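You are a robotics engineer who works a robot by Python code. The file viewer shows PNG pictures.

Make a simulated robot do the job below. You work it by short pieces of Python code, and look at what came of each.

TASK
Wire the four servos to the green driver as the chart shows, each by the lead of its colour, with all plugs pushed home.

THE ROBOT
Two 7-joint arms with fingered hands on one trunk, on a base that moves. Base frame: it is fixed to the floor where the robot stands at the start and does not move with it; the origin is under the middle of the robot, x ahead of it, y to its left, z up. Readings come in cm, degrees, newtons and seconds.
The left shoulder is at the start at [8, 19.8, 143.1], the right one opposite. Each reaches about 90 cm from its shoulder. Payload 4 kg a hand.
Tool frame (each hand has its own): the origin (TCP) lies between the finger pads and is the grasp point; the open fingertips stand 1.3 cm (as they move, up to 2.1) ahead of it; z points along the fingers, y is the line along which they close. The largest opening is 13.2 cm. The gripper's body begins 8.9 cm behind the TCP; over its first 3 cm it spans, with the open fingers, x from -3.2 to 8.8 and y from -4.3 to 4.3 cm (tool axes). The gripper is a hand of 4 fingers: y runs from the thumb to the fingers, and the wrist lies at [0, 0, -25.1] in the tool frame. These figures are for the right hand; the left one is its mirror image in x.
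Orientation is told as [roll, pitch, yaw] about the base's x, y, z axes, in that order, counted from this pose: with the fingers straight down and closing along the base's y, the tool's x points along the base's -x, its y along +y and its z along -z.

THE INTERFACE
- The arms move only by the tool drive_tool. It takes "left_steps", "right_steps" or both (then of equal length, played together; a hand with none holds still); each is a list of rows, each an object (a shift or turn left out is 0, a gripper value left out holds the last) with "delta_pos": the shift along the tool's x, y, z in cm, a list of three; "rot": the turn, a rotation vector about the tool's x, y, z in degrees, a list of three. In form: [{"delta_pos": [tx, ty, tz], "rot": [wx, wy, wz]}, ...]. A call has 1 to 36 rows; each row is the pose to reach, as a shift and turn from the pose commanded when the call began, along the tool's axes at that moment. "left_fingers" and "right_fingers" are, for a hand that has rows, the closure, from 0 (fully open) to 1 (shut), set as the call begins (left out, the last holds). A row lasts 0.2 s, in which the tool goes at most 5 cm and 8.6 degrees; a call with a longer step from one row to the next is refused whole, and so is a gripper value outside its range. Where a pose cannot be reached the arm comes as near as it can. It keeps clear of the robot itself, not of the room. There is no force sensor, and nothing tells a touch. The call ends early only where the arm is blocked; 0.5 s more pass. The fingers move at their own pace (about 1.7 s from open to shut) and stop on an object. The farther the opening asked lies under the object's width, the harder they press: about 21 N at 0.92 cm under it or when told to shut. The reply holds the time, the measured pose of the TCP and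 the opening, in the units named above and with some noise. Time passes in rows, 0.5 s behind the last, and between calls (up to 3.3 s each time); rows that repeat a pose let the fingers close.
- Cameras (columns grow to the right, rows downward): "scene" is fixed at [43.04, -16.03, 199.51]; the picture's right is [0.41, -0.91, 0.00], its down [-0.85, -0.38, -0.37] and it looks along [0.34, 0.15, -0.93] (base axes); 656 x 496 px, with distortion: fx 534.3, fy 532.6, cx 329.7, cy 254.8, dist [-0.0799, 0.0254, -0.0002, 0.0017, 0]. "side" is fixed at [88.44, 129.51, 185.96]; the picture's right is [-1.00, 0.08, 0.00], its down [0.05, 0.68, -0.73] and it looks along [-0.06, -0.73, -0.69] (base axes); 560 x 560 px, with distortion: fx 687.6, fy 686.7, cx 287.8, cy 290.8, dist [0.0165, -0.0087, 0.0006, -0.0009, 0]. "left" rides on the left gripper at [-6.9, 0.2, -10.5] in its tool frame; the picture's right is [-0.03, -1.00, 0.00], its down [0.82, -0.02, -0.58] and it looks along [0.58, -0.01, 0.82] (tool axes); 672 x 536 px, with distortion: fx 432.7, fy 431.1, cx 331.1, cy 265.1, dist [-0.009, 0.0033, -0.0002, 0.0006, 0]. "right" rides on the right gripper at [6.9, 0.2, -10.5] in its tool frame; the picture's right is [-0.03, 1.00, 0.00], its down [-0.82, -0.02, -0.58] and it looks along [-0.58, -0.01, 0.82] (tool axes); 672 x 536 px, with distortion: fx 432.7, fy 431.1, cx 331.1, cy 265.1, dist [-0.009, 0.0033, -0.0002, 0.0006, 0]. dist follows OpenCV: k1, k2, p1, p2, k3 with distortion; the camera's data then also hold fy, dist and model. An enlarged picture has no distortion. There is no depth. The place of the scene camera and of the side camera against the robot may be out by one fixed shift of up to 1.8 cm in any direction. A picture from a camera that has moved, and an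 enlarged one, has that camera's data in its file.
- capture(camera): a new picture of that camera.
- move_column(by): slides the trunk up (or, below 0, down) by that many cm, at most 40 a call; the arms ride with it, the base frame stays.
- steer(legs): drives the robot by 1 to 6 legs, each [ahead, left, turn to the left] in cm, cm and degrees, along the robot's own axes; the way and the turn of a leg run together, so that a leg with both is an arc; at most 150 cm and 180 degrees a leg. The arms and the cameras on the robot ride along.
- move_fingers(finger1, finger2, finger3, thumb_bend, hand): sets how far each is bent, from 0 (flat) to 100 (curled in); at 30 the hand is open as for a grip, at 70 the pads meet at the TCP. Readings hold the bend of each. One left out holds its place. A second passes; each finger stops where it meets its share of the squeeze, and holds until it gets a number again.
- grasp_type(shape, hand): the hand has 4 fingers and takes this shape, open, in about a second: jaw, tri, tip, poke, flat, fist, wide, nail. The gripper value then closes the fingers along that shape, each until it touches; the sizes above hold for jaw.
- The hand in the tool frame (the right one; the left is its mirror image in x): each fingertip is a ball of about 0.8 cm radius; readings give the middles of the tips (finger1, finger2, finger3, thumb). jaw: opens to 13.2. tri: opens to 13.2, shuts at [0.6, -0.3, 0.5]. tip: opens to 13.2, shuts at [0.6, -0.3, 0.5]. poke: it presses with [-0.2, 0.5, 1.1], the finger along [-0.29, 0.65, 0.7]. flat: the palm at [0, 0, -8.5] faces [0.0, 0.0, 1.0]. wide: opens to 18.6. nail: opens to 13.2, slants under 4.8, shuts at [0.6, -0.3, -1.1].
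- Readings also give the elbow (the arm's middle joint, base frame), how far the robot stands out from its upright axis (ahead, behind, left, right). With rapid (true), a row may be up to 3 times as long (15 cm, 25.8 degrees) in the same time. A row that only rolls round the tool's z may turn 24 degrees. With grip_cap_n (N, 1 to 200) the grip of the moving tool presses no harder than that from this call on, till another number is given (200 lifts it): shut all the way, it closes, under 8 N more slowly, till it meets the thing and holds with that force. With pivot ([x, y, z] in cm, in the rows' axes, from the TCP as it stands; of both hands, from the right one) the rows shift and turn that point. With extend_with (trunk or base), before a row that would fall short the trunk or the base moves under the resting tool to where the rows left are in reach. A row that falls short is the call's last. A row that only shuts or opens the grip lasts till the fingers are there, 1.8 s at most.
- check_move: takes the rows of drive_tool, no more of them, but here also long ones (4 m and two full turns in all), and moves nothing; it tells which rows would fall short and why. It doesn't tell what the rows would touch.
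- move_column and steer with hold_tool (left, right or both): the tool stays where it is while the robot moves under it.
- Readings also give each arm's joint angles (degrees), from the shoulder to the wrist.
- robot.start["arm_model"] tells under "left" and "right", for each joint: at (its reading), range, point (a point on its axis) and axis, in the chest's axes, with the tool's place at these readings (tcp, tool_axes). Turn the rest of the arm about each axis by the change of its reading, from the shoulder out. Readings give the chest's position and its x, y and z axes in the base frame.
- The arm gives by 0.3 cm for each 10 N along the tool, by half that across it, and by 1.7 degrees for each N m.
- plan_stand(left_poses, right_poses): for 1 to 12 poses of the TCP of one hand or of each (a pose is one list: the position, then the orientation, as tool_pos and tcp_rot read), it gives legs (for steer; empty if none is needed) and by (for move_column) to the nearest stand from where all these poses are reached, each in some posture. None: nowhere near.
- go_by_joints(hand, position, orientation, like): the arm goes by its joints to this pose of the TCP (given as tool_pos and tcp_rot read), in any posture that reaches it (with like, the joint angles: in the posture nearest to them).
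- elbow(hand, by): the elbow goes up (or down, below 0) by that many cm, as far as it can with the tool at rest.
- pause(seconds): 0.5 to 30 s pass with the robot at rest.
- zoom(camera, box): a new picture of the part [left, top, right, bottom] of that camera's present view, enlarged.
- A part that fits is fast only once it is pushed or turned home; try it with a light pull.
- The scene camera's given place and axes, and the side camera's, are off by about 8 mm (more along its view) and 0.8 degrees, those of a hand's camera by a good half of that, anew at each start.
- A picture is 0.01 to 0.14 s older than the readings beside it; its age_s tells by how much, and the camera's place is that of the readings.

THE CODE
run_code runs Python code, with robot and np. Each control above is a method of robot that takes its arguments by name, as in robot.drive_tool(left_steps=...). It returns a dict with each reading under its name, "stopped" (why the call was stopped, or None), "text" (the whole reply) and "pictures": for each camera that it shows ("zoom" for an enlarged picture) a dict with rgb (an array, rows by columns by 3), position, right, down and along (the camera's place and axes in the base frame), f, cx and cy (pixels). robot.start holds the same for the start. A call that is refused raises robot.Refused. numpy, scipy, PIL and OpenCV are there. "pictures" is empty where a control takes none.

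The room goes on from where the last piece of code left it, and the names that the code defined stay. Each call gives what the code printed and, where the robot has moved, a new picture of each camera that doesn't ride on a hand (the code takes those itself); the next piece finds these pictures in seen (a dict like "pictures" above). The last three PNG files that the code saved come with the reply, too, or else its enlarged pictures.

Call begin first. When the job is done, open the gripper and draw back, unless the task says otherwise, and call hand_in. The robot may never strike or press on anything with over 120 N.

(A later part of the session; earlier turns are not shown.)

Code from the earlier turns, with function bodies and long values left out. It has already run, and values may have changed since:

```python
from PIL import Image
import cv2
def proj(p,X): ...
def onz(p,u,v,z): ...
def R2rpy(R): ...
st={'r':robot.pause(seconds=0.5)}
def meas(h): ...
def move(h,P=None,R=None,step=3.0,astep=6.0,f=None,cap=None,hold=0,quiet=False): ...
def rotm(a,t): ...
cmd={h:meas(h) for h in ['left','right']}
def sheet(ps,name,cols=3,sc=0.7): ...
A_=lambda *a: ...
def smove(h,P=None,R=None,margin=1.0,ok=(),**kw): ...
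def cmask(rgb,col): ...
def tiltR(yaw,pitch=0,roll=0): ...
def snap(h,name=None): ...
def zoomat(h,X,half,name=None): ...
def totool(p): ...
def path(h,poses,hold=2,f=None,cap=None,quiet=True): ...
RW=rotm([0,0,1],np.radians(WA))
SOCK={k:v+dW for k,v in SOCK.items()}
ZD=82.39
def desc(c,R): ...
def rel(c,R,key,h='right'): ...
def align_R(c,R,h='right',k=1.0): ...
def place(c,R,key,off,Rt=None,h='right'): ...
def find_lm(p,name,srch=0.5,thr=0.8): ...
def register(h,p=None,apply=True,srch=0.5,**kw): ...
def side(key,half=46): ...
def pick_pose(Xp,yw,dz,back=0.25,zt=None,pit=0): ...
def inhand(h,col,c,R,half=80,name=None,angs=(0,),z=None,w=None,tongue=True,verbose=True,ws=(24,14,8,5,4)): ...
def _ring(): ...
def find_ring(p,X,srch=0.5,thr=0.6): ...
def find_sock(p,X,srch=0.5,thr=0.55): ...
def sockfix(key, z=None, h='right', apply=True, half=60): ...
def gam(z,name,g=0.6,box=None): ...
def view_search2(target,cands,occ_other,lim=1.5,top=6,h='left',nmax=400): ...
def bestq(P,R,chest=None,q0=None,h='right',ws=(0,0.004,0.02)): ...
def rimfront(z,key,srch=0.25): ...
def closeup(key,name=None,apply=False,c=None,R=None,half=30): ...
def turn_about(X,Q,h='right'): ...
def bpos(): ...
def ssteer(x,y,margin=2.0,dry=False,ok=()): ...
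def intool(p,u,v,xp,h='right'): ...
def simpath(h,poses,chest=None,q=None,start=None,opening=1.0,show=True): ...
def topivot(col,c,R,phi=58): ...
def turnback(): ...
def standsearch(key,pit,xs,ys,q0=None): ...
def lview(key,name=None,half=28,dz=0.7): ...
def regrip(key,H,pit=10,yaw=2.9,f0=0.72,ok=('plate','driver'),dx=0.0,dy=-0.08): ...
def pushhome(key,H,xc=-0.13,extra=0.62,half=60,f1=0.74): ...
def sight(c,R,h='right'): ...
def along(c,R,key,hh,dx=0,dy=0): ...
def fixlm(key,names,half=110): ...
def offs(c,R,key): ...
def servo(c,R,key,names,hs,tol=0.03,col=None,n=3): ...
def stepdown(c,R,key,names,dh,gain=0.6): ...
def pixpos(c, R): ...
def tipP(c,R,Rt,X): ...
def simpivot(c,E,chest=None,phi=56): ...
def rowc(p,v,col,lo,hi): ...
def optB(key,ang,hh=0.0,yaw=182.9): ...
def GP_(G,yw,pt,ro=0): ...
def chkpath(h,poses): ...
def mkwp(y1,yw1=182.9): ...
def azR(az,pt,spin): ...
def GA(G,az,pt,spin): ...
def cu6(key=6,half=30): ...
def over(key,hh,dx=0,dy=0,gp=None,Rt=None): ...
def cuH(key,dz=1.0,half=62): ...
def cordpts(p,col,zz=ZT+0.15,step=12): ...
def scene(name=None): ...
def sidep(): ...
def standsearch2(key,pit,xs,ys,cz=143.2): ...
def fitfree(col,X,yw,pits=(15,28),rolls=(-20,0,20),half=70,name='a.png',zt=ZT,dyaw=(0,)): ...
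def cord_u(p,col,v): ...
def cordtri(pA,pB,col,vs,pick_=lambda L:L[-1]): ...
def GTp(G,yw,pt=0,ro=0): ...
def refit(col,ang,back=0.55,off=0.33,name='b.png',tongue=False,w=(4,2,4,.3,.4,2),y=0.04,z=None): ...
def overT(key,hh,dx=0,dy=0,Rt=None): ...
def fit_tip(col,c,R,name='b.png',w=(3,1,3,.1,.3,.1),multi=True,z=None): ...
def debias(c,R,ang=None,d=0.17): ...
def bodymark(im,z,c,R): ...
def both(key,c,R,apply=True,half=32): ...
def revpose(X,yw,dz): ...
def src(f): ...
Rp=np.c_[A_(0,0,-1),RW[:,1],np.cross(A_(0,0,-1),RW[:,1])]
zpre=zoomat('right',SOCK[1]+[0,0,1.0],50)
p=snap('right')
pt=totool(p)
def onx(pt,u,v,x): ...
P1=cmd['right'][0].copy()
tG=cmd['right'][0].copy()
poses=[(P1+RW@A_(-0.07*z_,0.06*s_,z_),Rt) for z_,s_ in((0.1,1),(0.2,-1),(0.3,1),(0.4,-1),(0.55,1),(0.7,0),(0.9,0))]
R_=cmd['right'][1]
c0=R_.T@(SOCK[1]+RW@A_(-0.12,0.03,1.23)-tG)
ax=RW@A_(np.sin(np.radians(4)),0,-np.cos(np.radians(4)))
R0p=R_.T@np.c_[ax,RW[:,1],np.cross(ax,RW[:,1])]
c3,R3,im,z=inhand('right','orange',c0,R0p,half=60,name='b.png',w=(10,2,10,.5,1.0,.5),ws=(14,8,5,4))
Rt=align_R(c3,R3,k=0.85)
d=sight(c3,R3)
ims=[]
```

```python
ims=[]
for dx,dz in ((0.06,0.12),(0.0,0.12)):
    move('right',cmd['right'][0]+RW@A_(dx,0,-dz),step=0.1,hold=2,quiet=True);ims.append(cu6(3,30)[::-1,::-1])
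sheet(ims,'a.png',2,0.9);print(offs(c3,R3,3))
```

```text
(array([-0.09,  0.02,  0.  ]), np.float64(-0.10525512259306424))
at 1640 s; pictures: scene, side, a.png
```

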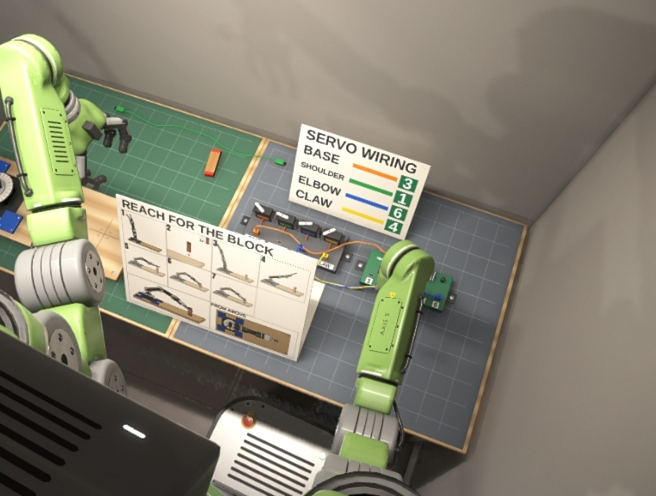

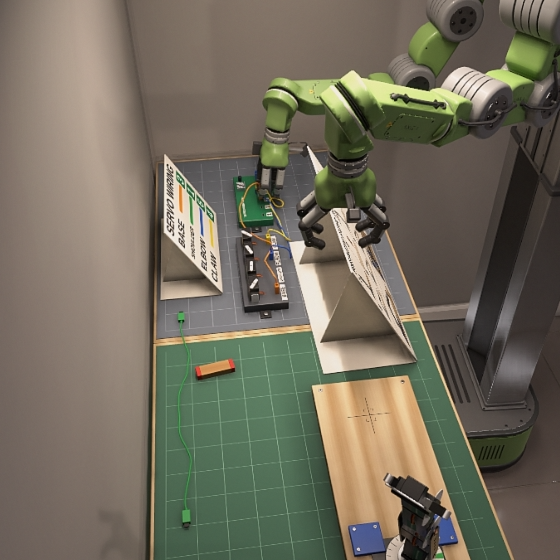

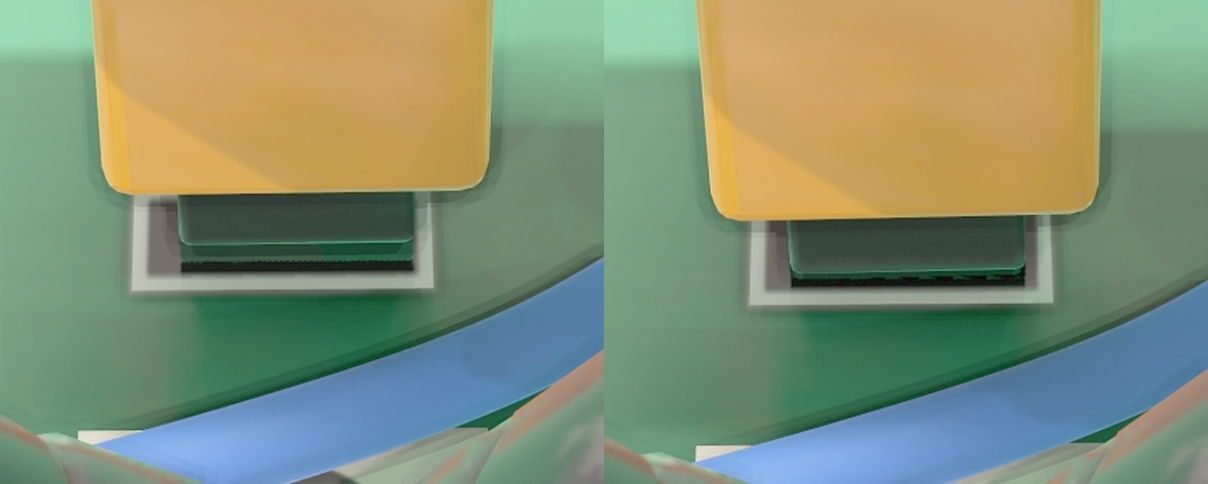

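```python
ims=[];Pm=cmd['right'][0].copy()
for dx,dz in ((-0.02,0.25),(-0.04,0.5)):
    move('right',Pm+RW@A_(dx,0.0,-dz),step=0.1,hold=1,quiet=True);ims.append(cu6(3,30)[::-1,::-1])
sheet(ims,'a.png',2,0.9);print(st['r']['right_fingertips'],meas('right')[0]-cmd['right'][0])
Image.fromarray(cuH(3,1.0,110)[::-1,::-1]).save('b.png')
```

```text
[[1.8, 0.4, 0.44], [-1.86, 1.22, 0.36], [-1.79, -1.06, 0.36], [1.75, -0.49, 0.44]] [-0.17  0.11  0.39]
at 1643 s; pictures: scene, side, a.png, b.png
```

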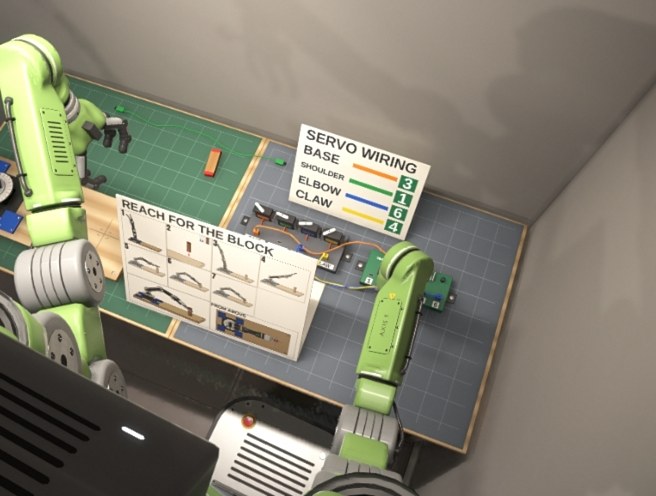

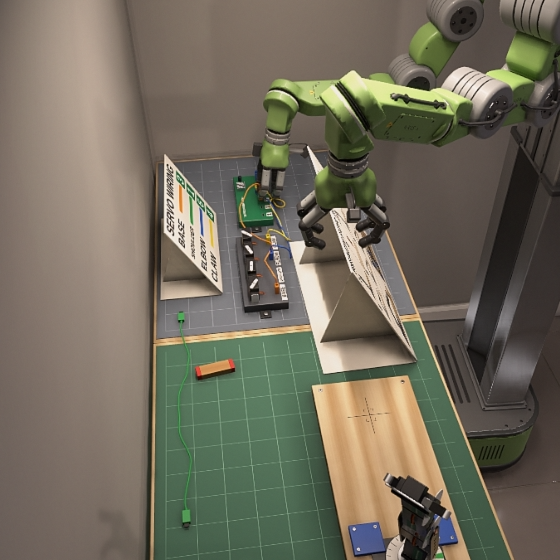

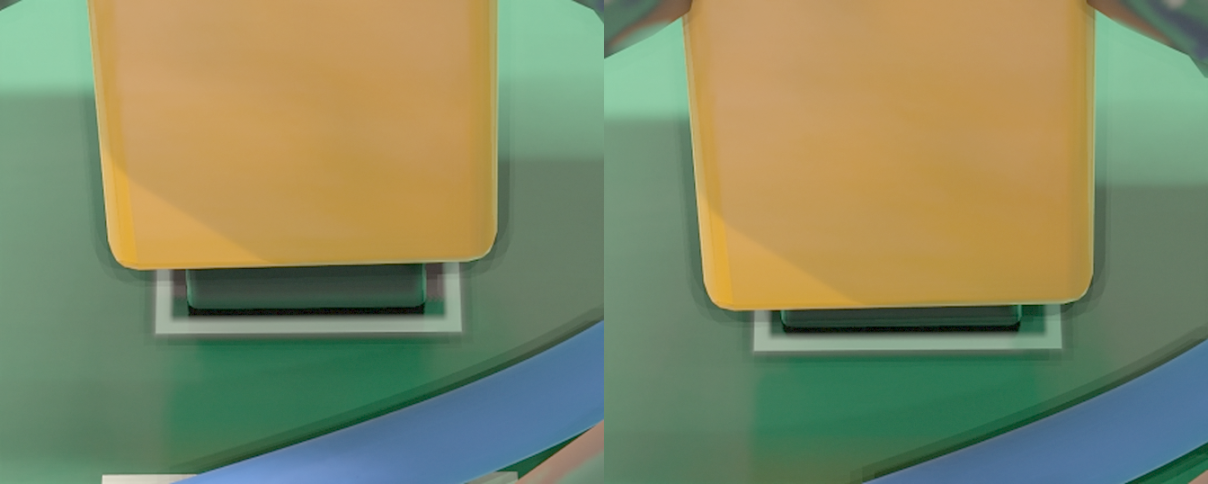

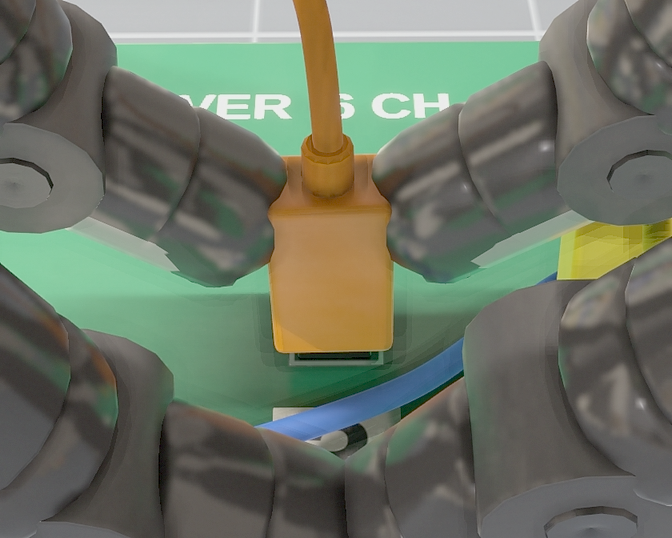

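```python
ims=[]
for dx,dy,dz in ((-0.06,-0.05,0.75),(-0.09,-0.08,1.0)):
    move('right',Pm+RW@A_(dx,dy,-dz),step=0.1,hold=1,quiet=True);ims.append(cu6(3,30)[::-1,::-1]);print(meas('right')[0]-cmd['right'][0])
sheet(ims,'a.png',2,0.9);print(st['r']['right_fingertips'])
Image.fromarray(cuH(3,1.0,110)[::-1,::-1]).save('b.png')
```

```text
[-0.11  0.2   0.51]
[-0.08  0.08  0.59]
[[1.8, 0.4, 0.44], [-1.86, 1.22, 0.36], [-1.77, -0.96, 0.44], [1.75, -0.49, 0.44]]
at 1644 s; pictures: scene, side, a.png, b.png
```

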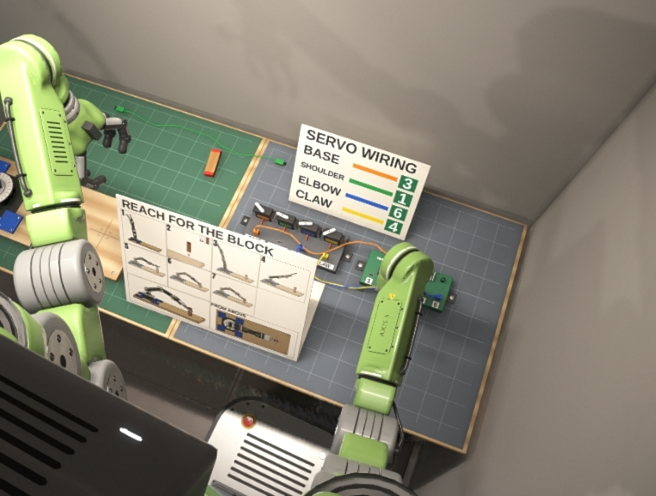

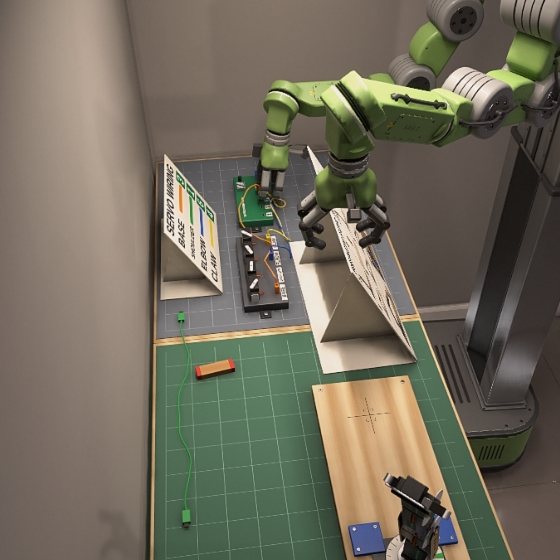

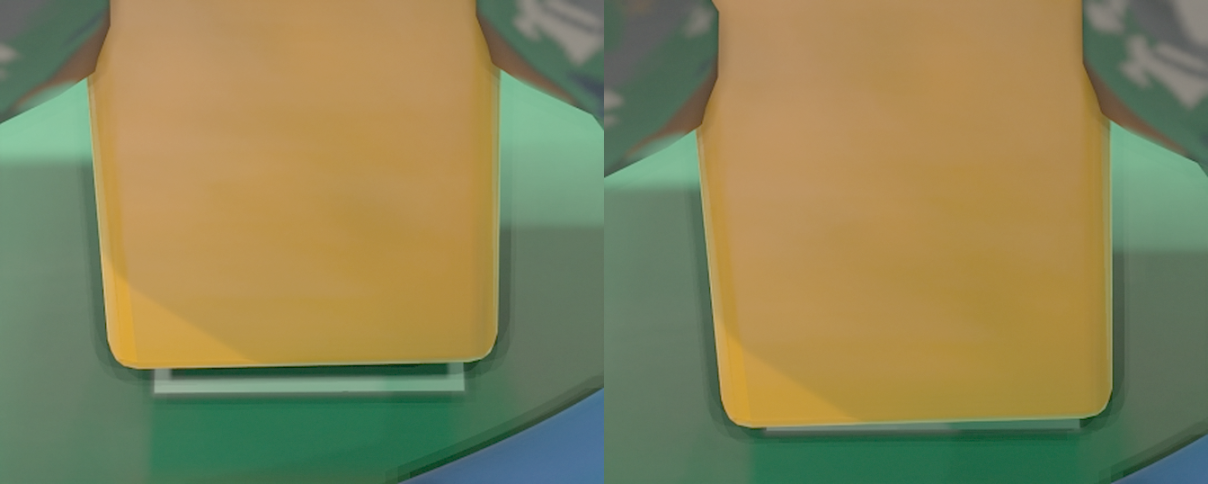

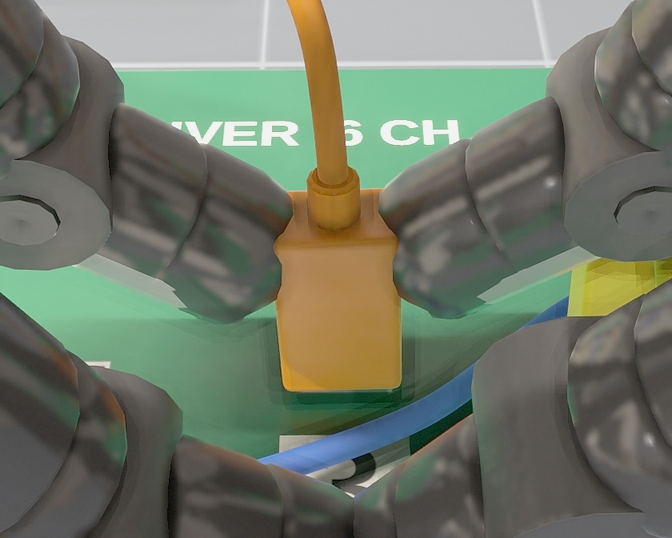

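```python
move('right',Pm+RW@A_(-0.03,-0.02,-0.55),step=0.15,hold=1,quiet=True)
move('right',f=0.9,hold=3,quiet=True);print(st['r']['right_fingertips'])
move('right',*overT(3,3.7,0,0),step=0.4,hold=2,quiet=True)
print(register('right'))
move('right',*overT(3,3.6,0,0),f=0.965,step=0.2,hold=4,quiet=True);print(st['r']['right_fingertips'])
Image.fromarray(snap('right')['rgb'][::-1,::-1]).save('a.png');Image.fromarray(cuH(3,1.6,70)[::-1,::-1]).save('b.png')
t,R_=cmd['right']
cS,RS=fit_tip('orange',R_.T@(SOCK[3]+RW@A_(0,0,1.3)-t),R_.T@Rp,name='c.png')
print('world centre rel socket',RW.T@(t+R_@cS-SOCK[3]));rel(cS,RS,3)
```

```text
[[1.78, 1.39, 0.51], [-1.67, 1.49, 0.64], [-1.82, -1.29, 0.5], [1.83, -1.4, 0.6]]
reg ['L5', 'L6'] shift [ 0.1   0.03 -0.06 -0.04 -0.    0.09] res 0.6
[ 0.1   0.03 -0.06 -0.04 -0.    0.09]
[[1.85, 1.01, 0.51], [-1.75, 1.12, 0.46], [-1.75, -1.05, 0.68], [1.68, -1.04, 0.47]]
score 1.00 centre [-1.43  0.03  2.73] ang 97.2 side -1.3 twist -0.9 tip [-1.21 -0.    4.47]
world centre rel socket [-0.01  0.05  1.34]
tip-socket [0.048, 0.027, -0.41] lean x 2.0 y -0.8 yaw -0.1
at 1650 s; pictures: scene, side, a.png, b.png, c.png
```

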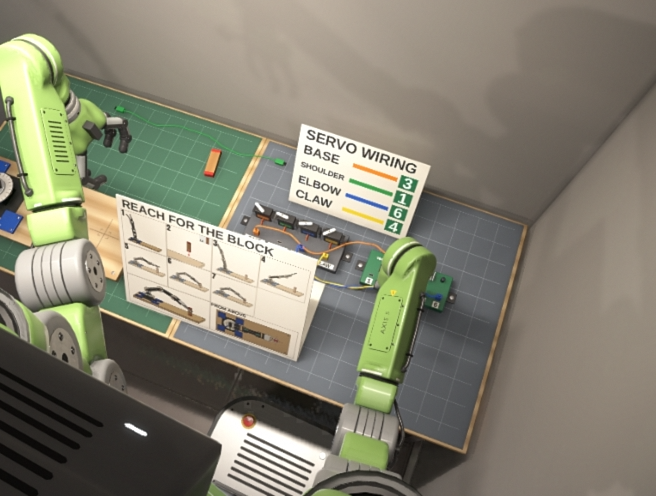

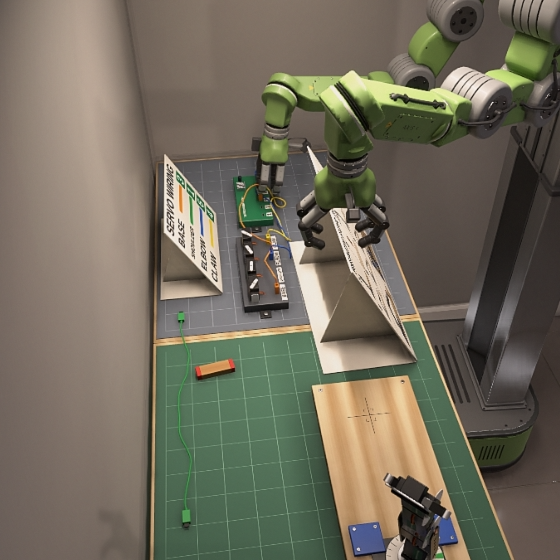

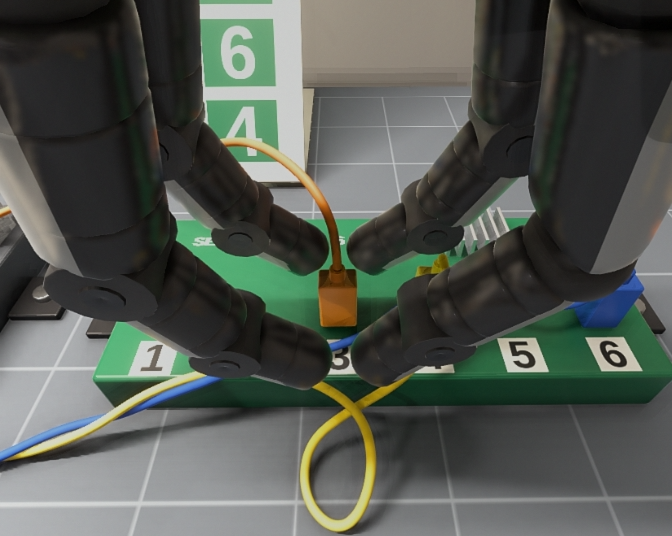

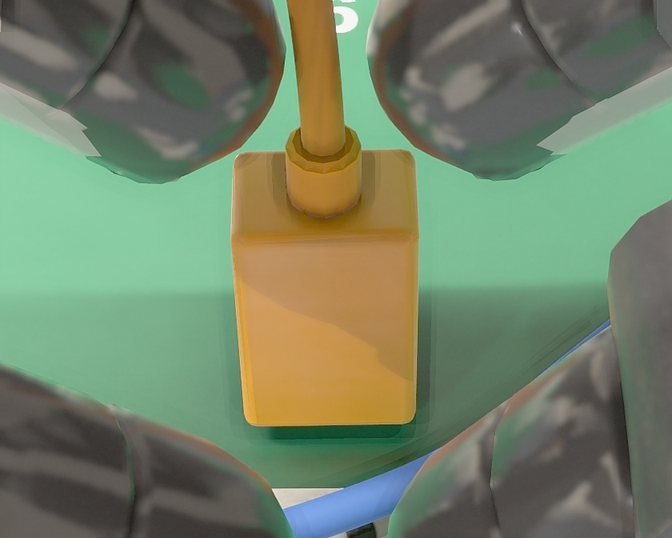

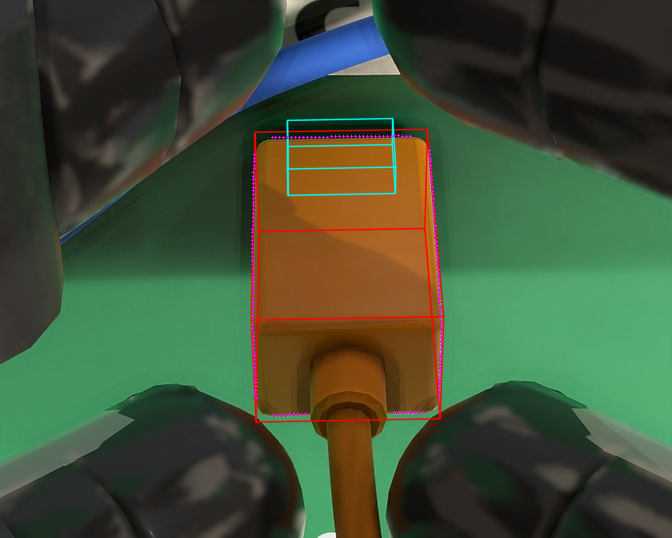

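```python
move('right',*overT(3,3.5,-0.03,0.0),f=0.975,step=0.2,hold=4,quiet=True);print(st['r']['right_fingertips'])
ims=[cuH(3,1.2,60)[::-1,::-1]]
for dx,dy,hh in ((-0.06,-0.03,2.7),(-0.1,-0.07,2.3),(-0.12,-0.09,2.05)):
    move('right',*overT(3,hh,dx,dy),step=0.15,hold=1,quiet=True);ims.append(cuH(3,1.2,60)[::-1,::-1]);print(meas('right')[0]-cmd['right'][0],st['r']['right_fingertips'])
sheet(ims,'a.png',2,0.8)
```

```text
[[1.85, 1.01, 0.51], [-1.77, 1.01, 0.52], [-1.76, -0.98, 0.48], [1.79, -0.98, 0.52]]
[-0.17  0.11  0.33] [[1.85, 1.01, 0.51], [-1.84, 0.84, 0.54], [-1.76, -0.98, 0.48], [1.79, -0.98, 0.52]]
[0.07 0.16 0.49] [[1.85, 1.01, 0.51], [-1.76, 0.99, 0.5], [-1.76, -0.98, 0.48], [1.79, -0.98, 0.52]]
[0.07 0.2  0.73] [[1.85, 1.01, 0.51], [-1.8, 0.92, 0.51], [-1.76, -0.98, 0.48], [1.79, -0.98, 0.52]]
at 1655 s; pictures: scene, side, a.png
```

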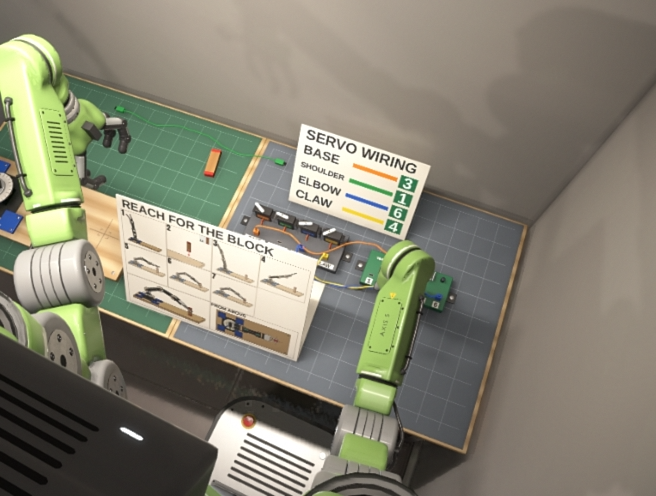

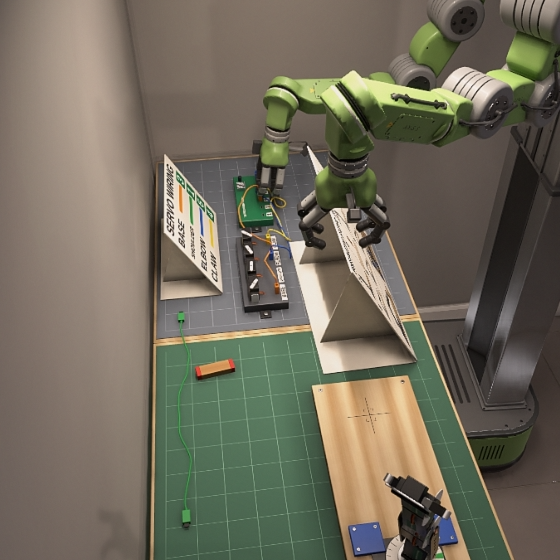

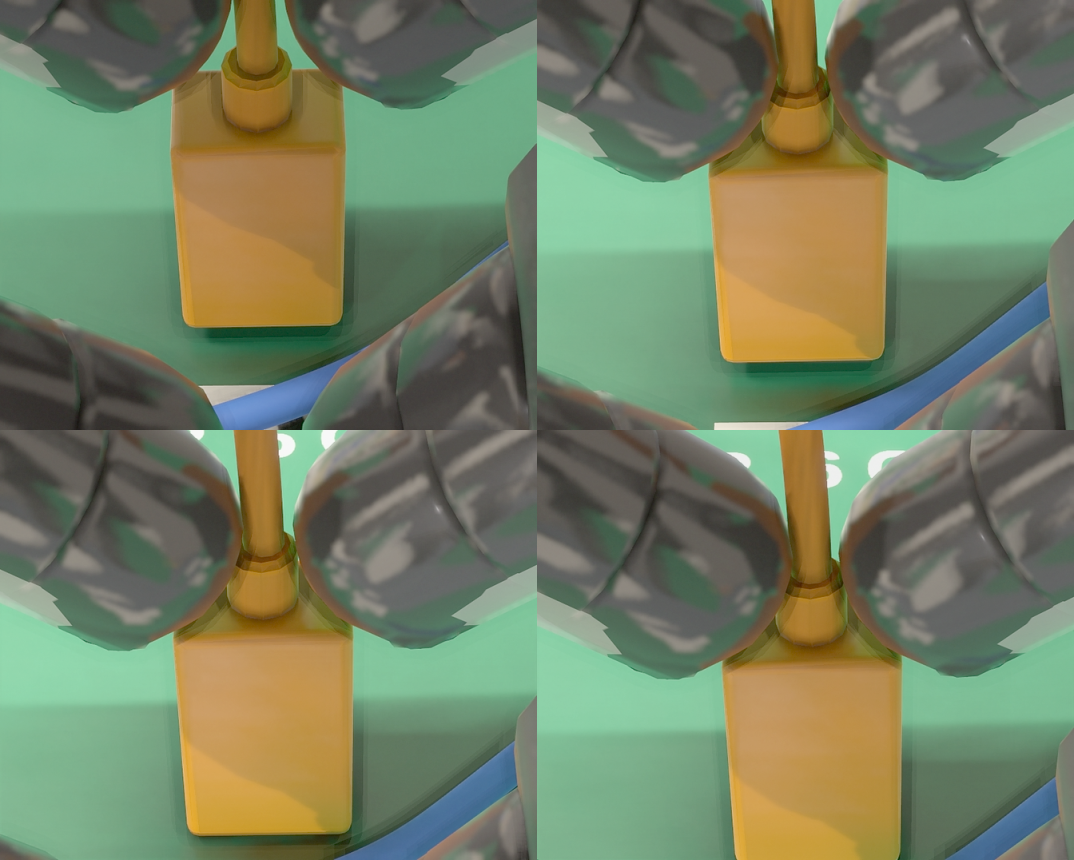

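```python
im1=cu6(3,45)[::-1,::-1]
move('right',*overT(3,3.5,0,0),step=0.3,hold=1,quiet=True)
move('right',f=0.8,hold=3,quiet=True)
im2=cuH(3,1.2,60)[::-1,::-1]
move('right',*overT(3,6.0,-2.5,0),step=0.8,hold=1,quiet=True)
smove('right',*GTp(SOCK[3]+RW@A_(-7.5,-1.6,4.5),2.9,-28),f=0.45,step=1.0,astep=3,hold=4,ok=('driver',))
print(register('right',srch=0.9))
z=zoomat('right',(SOCK[3]+SOCK[4])/2+[0,0,0.8],70);im3=(255*(z['rgb']/255.)**0.55).astype(np.uint8)[::-1,::-1]
sheet([im1,im2],'a.png',2,0.8);Image.fromarray(im3).save('b.png');Image.fromarray(snap('right')['rgb'][::-1,::-1]).save('c.png')
```

```text
right [ 74.92 -17.66  86.58] [-0.1, -27.6, 3.1] err [-0.22  0.09  0.09] 0.44 open 7.29 q [-7.5, -18.0, 8.7, 104.3, 155.1, 79.5, 72.1]
reg [2, 5, 'L1', 'L3', 'L4', 'L5'] shift [-0.12 -0.04 -0.03 -0.23  0.06  0.15] res 1.7
[-0.12 -0.04 -0.03 -0.23  0.06  0.15]
at 1662 s; pictures: scene, side, a.png, b.png, c.png
```

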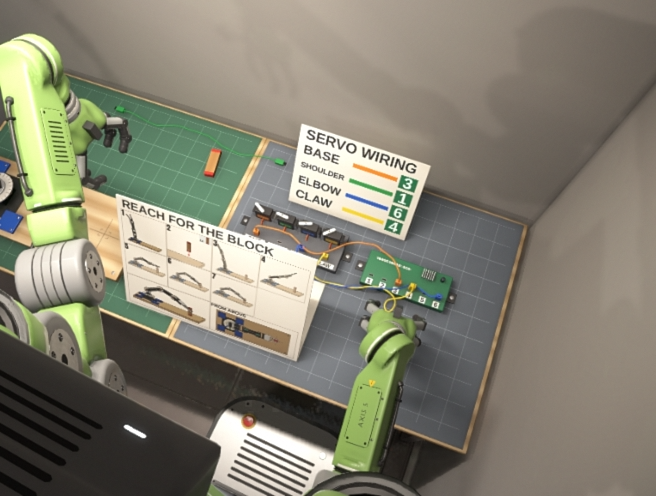

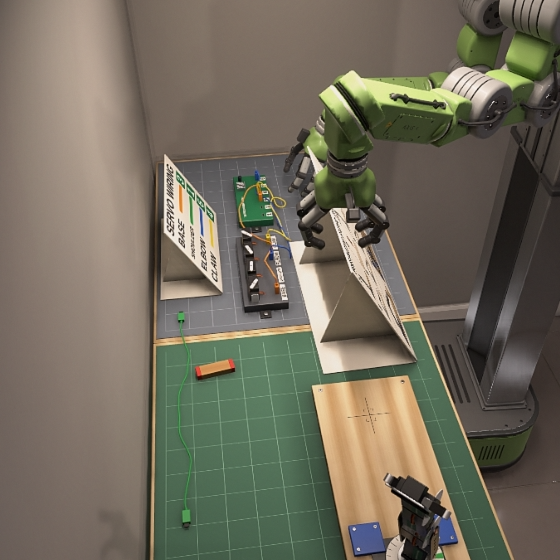

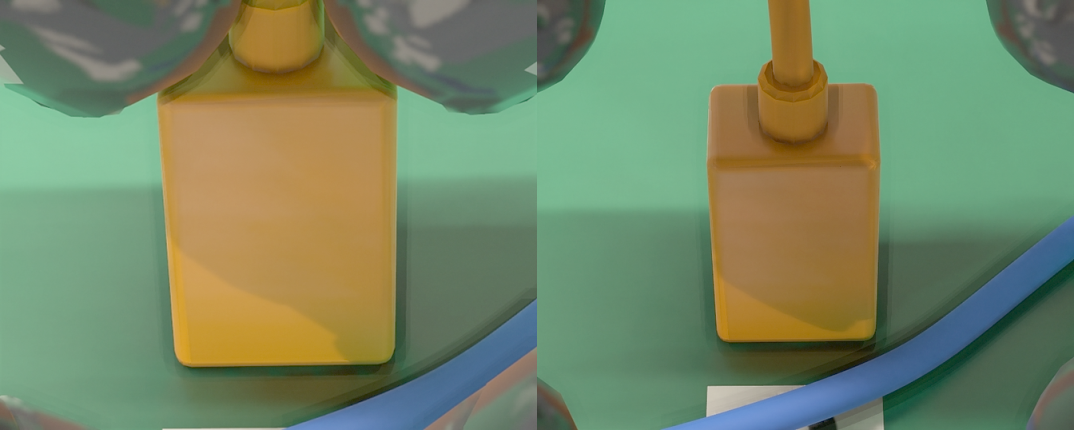

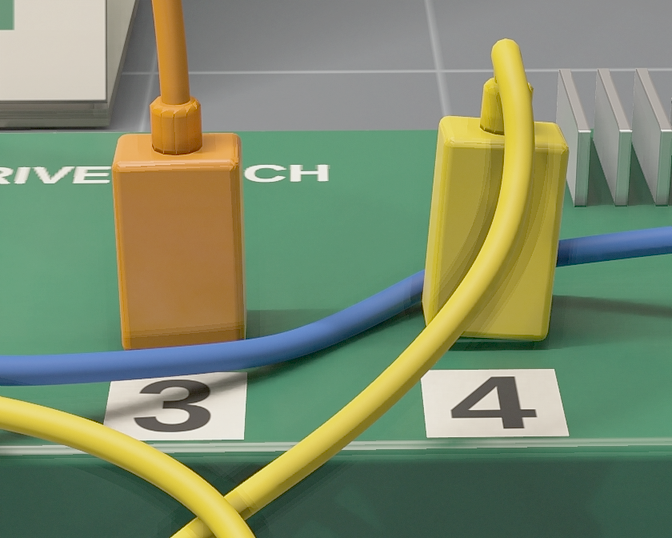

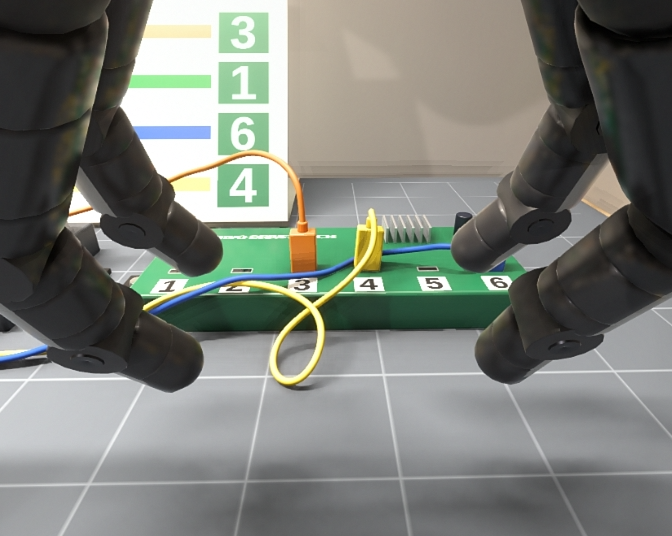

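```python
def zv(X,half,g=0.55,flip=True):
    z=zoomat('right',X,half);im=(255*(z['rgb']/255.)**g).astype(np.uint8);return im[::-1,::-1] if flip else im
im1=zv(SOCK[4]+[0,0,1.2],40)
smove('right',*GTp(SOCK[4]+RW@A_(-8.5,-1.6,2.0),2.9,-45),step=1.0,astep=3,hold=3,ok=('driver','table'))
print(register('right',srch=0.9))
im2=zv(SOCK[4]+[0,0,1.2],40);im3=zv(SOCK[3]+[0,0,1.2],40);im4=zv(SOCK[6]+[0,0,1.2],40)
sheet([im1,im2,im3,im4],'a.png',2,0.85);Image.fromarray(snap('right')['rgb'][::-1,::-1]).save('c.png')
```

```text
Traceback (most recent call last):
  File "code327", line 4, in <module>
    smove('right',*GTp(SOCK[4]+RW@A_(-8.5,-1.6,2.0),2.9,-45),step=1.0,astep=3,hold=3,ok=('driver','table'))
    ~~~~~^^^^^^^^^^^^^^^^^^^^^^^^^^^^^^^^^^^^^^^^^^^^^^^^^^^^^^^^^^^^^^^^^^^^^^^^^^^^^^^^^^^^^^^^^^^^^^^^^^
  File "code19", line 57, in smove
    if bad or em>0.5: raise RuntimeError(f'unsafe {bad} ikerr {em:.2f} q {q.round(0)}')
                      ^^^^^^^^^^^^^^^^^^^^^^^^^^^^^^^^^^^^^^^^^^^^^^^^^^^^^^^^^^^^^^^^^
RuntimeError: unsafe {} ikerr 1.06 q [ -4. -16. -12. 108. 163.  41.  86.]
at 1662 s; pictures: 2089_zoom.png
```

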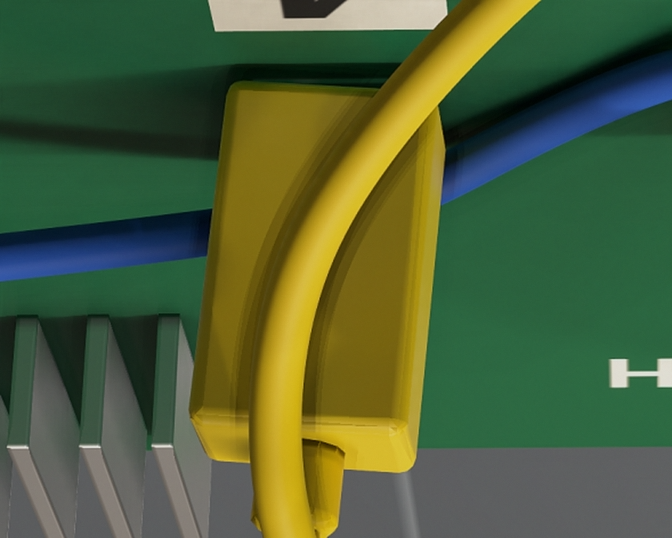

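```python
im4=zv(SOCK[3]+[0,0,1.2],40)
Rt=tiltR(2.9,-8)
smove('right',*overT(4,7.5,-3.0,0,Rt),f=0.82,step=1.2,astep=3,hold=2,ok=('driver',))
smove('right',*overT(4,5.6,-0.2,-0.15,Rt),step=0.8,hold=3,ok=('driver',))
print(register('right'))
t,R_=cmd['right']
cS,RS=fit_tip('yellow',R_.T@(SOCK[4]+RW@A_(0,-0.08,1.25)-t),R_.T@rotm([0,0,1],np.radians(8))@Rp,name='c.png')
print('world centre rel socket',RW.T@(t+R_@cS-SOCK[4]));rel(cS,RS,4)
Image.fromarray(snap('right')['rgb'][::-1,::-1]).save('a.png');sheet([im4,zv(SOCK[4]+[0,0,1.2],50)],'b.png',2,0.85)
```

```text
right [ 79.56 -19.09  90.29] [0.3, -8.1, 2.8] err [-0.13  0.03  0.16] 0.32 open 2.55 q [-3.5, 0.5, 16.7, 87.1, 140.2, 118.5, 50.7]
right [ 82.4  -18.93  88.33] [0.3, -8.1, 2.8] err [-0.09  0.2   0.1 ] 0.32 open 2.55 q [-3.3, 6.9, 13.0, 79.7, 144.0, 111.5, 54.2]
reg [1, 'L1', 'L4', 'L6'] shift [ 0.   -0.01  0.02  0.23  0.01 -0.07] res 1.0
[ 0.   -0.01  0.02  0.23  0.01 -0.07]
score 0.93 centre [-1.42  0.07  4.78] ang 100.9 side 4.1 twist 0.4 tip [-1.09  0.2   6.5 ]
world centre rel socket [ 0.02 -0.09  1.32]
tip-socket [-0.074, 0.041, -0.428] lean x -2.9 y 4.3 yaw 0.1
at 1666 s; pictures: scene, side, c.png, a.png, b.png
```

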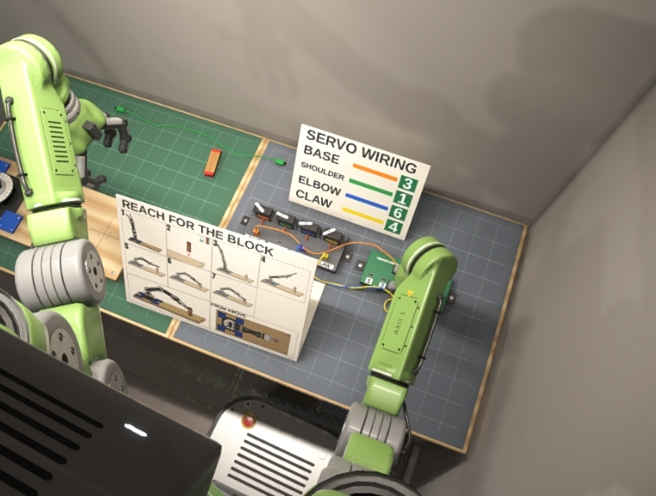

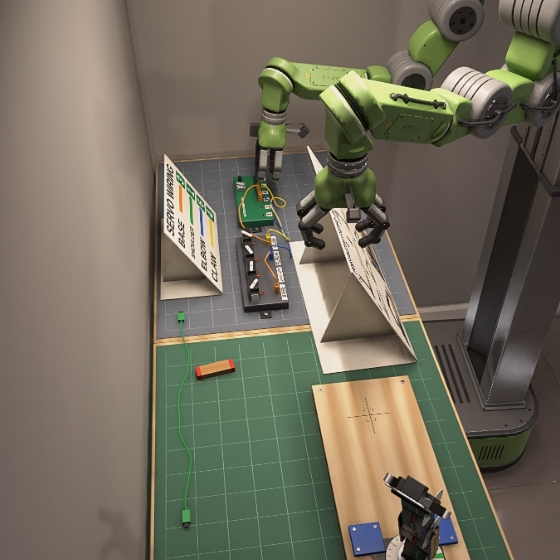

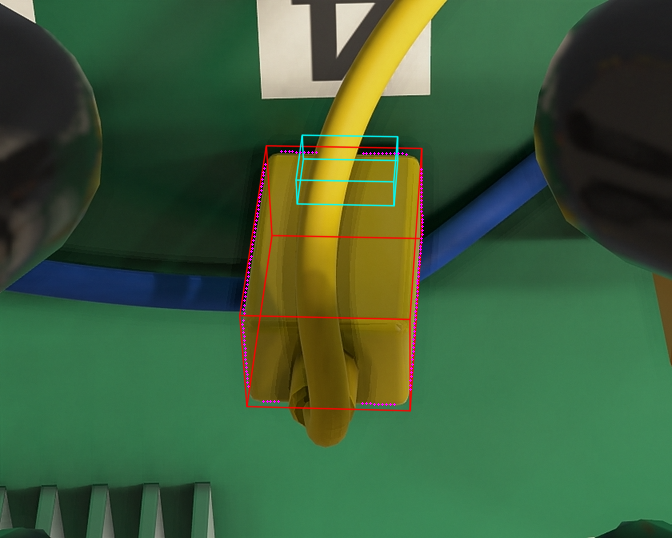

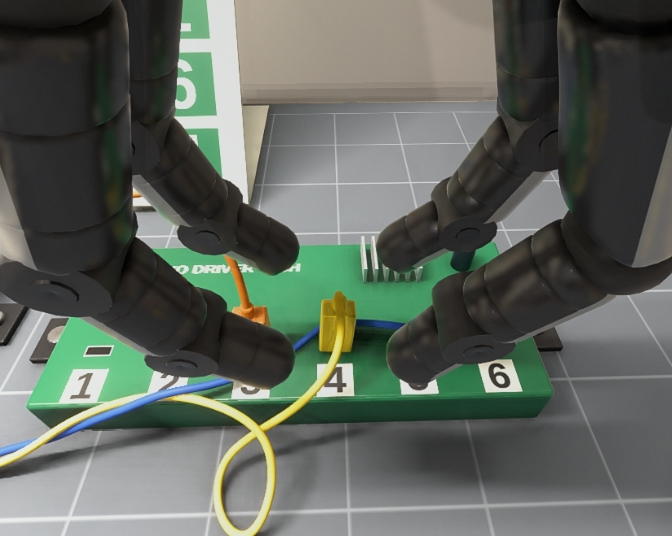

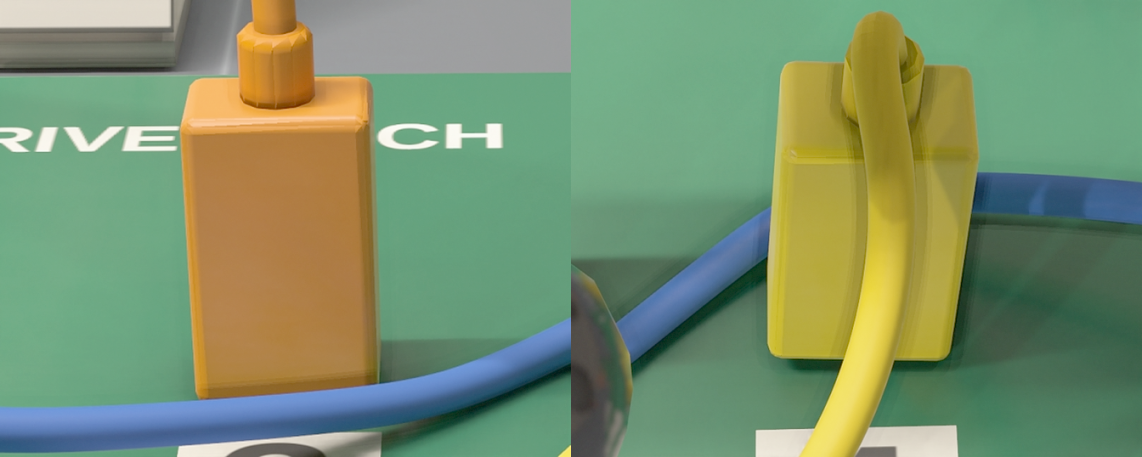

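```python
z=zoomat('right',SOCK[4]+[0,0,0.5],70);m=cmask(z['rgb'],'blue')
for u in range(20,672,25):
    v=np.where(m[:,u])[0]
    if len(v)>5:
        a=RW.T@(onz(z,u,v.mean(),ZD+0.16)-SOCK[4]);print(u,len(v),a[:2].round(2))
im=(255*(z['rgb']/255.)**0.55).astype(np.uint8).copy()
pts=np.array([proj(z,SOCK[4]+RW@A_(a,b,0)) for a,b in((-.47,-.65),(-.47,.65),(.47,.65),(.47,-.65))]).round().astype(np.int32)
cv2.polylines(im,[pts],True,(255,0,0),1);Image.fromarray(im[::-1,::-1]).save('a.png')
```

```text
20 24 [ 0.86 -2.81]
45 36 [ 0.83 -2.59]
70 36 [ 0.87 -2.37]
95 36 [ 0.91 -2.15]
120 35 [ 0.94 -1.93]
145 34 [ 0.98 -1.71]
170 34 [ 1.   -1.49]
195 33 [ 1.03 -1.27]
220 33 [ 1.04 -1.05]
420 40 [0.66 0.72]
445 42 [0.47 0.94]
470 43 [0.27 1.15]
495 44 [0.08 1.36]
520 45 [-0.13  1.56]
at 1666 s; pictures: a.png
```

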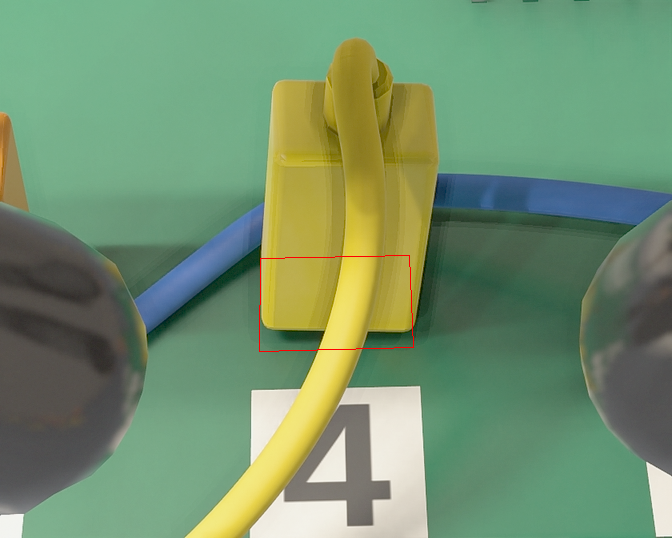

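```python
move('right',*overT(4,4.3,0.06,-0.17),f=0.9,step=0.5,hold=2,quiet=True)
move('right',*overT(4,3.55,0.06,-0.17),f=0.97,step=0.25,hold=4,quiet=True);print(st['r']['right_fingertips'])
ims=[zv(SOCK[4]+[0,0,1.3],66)];p=snap('right')
for dx,dy,hh in ((0.0,-0.1,2.75),(-0.08,-0.08,2.35),(-0.12,-0.09,2.05)):
    move('right',*overT(4,hh,dx,dy),step=0.15,hold=1,quiet=True);ims.append(zv(SOCK[4]+[0,0,0.9],66));print(meas('right')[0]-cmd['right'][0],st['r']['right_fingertips'])
sheet(ims,'a.png',2,0.8);Image.fromarray(snap('right')['rgb'][::-1,::-1]).save('b.png')
```

```text
[[1.87, 1.03, 0.53], [-1.82, 0.99, 0.49], [-1.79, -0.98, 0.52], [1.79, -0.93, 0.48]]
[-0.18  0.02  0.24] [[1.87, 1.03, 0.53], [-1.82, 0.99, 0.49], [-1.79, -0.98, 0.52], [1.79, -0.93, 0.48]]
[-0.03 -0.06  0.56] [[1.87, 1.03, 0.53], [-1.82, 1.11, 0.6], [-1.79, -0.98, 0.52], [1.79, -0.93, 0.48]]
[-0.03 -0.04  0.82] [[1.87, 1.03, 0.53], [-1.76, 0.96, 0.58], [-1.77, -0.93, 0.53], [1.79, -0.93, 0.48]]
at 1672 s; pictures: scene, side, a.png, b.png
```

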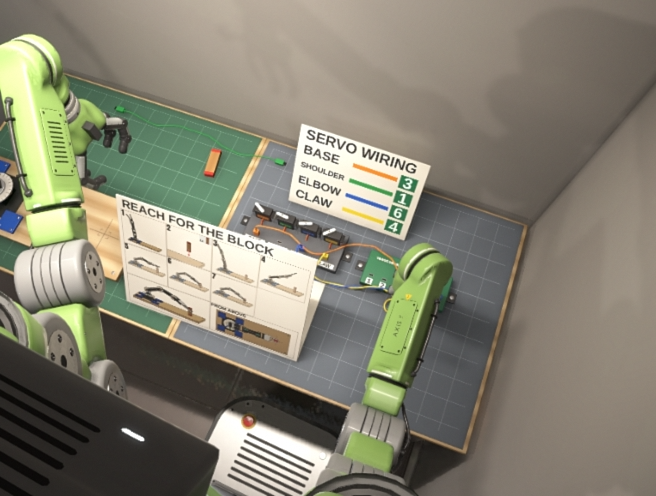

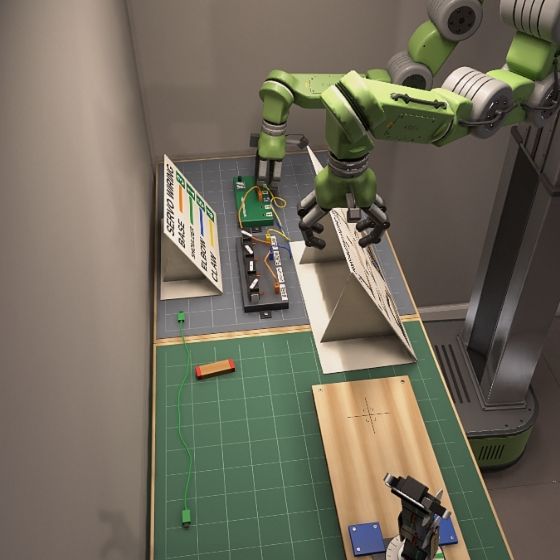

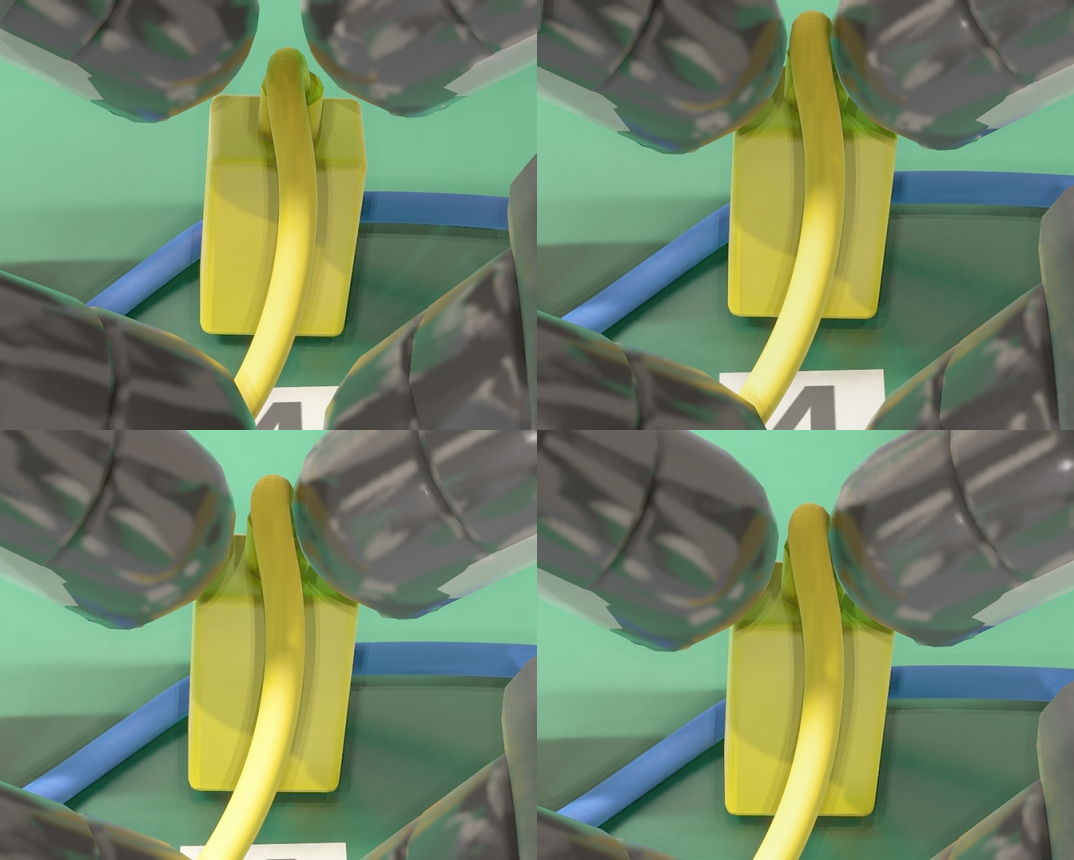

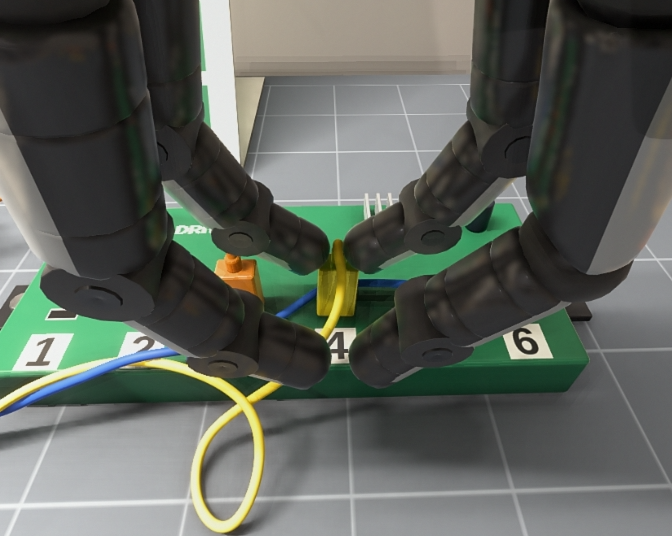

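```python
def footprint(key,half=50,dz=0.3,flip=True):
    z=zoomat('right',SOCK[key]+[0,0,dz],half);im=(255*(z['rgb']/255.)**0.55).astype(np.uint8).copy()
    pts=np.array([proj(z,SOCK[key]+RW@A_(a,b,0)) for a,b in((-.47,-.65),(-.47,.65),(.47,.65),(.47,-.65))]).round().astype(np.int32)
    cv2.polylines(im,[pts],True,(255,0,0),1);return im[::-1,::-1] if flip else im
im1=zv(SOCK[4]+[0,0,-0.4],45)
move('right',*overT(4,3.6,0.0,-0.1),step=0.3,hold=1,quiet=True)
move('right',*overT(4,4.2,0.0,0.0),f=0.85,step=0.3,hold=3,quiet=True)
print(register('right'))
t,R_=cmd['right']
cS,RS=fit_tip('yellow',R_.T@(SOCK[4]+RW@A_(0,-0.08,1.25)-t),R_.T@Rp,name='c.png')
print('world centre rel socket',RW.T@(t+R_@cS-SOCK[4]));rel(cS,RS,4)
sheet([im1,footprint(4)],'a.png',2,0.85)
```

```text
reg [1, 'L1', 'L4', 'L6'] shift [ 0.06 -0.02 -0.01  0.07  0.01  0.02] res 0.6
[ 0.06 -0.02 -0.01  0.07  0.01  0.02]
score 0.92 centre [-1.3  -0.01  3.44] ang 98.3 side 1.9 twist 1.5 tip [-1.04  0.05  5.17]
world centre rel socket [-0.03 -0.02  1.2 ]
tip-socket [-0.036, 0.044, -0.552] lean x -0.3 y 2.2 yaw 1.4
at 1675 s; pictures: scene, side, c.png, a.png
```

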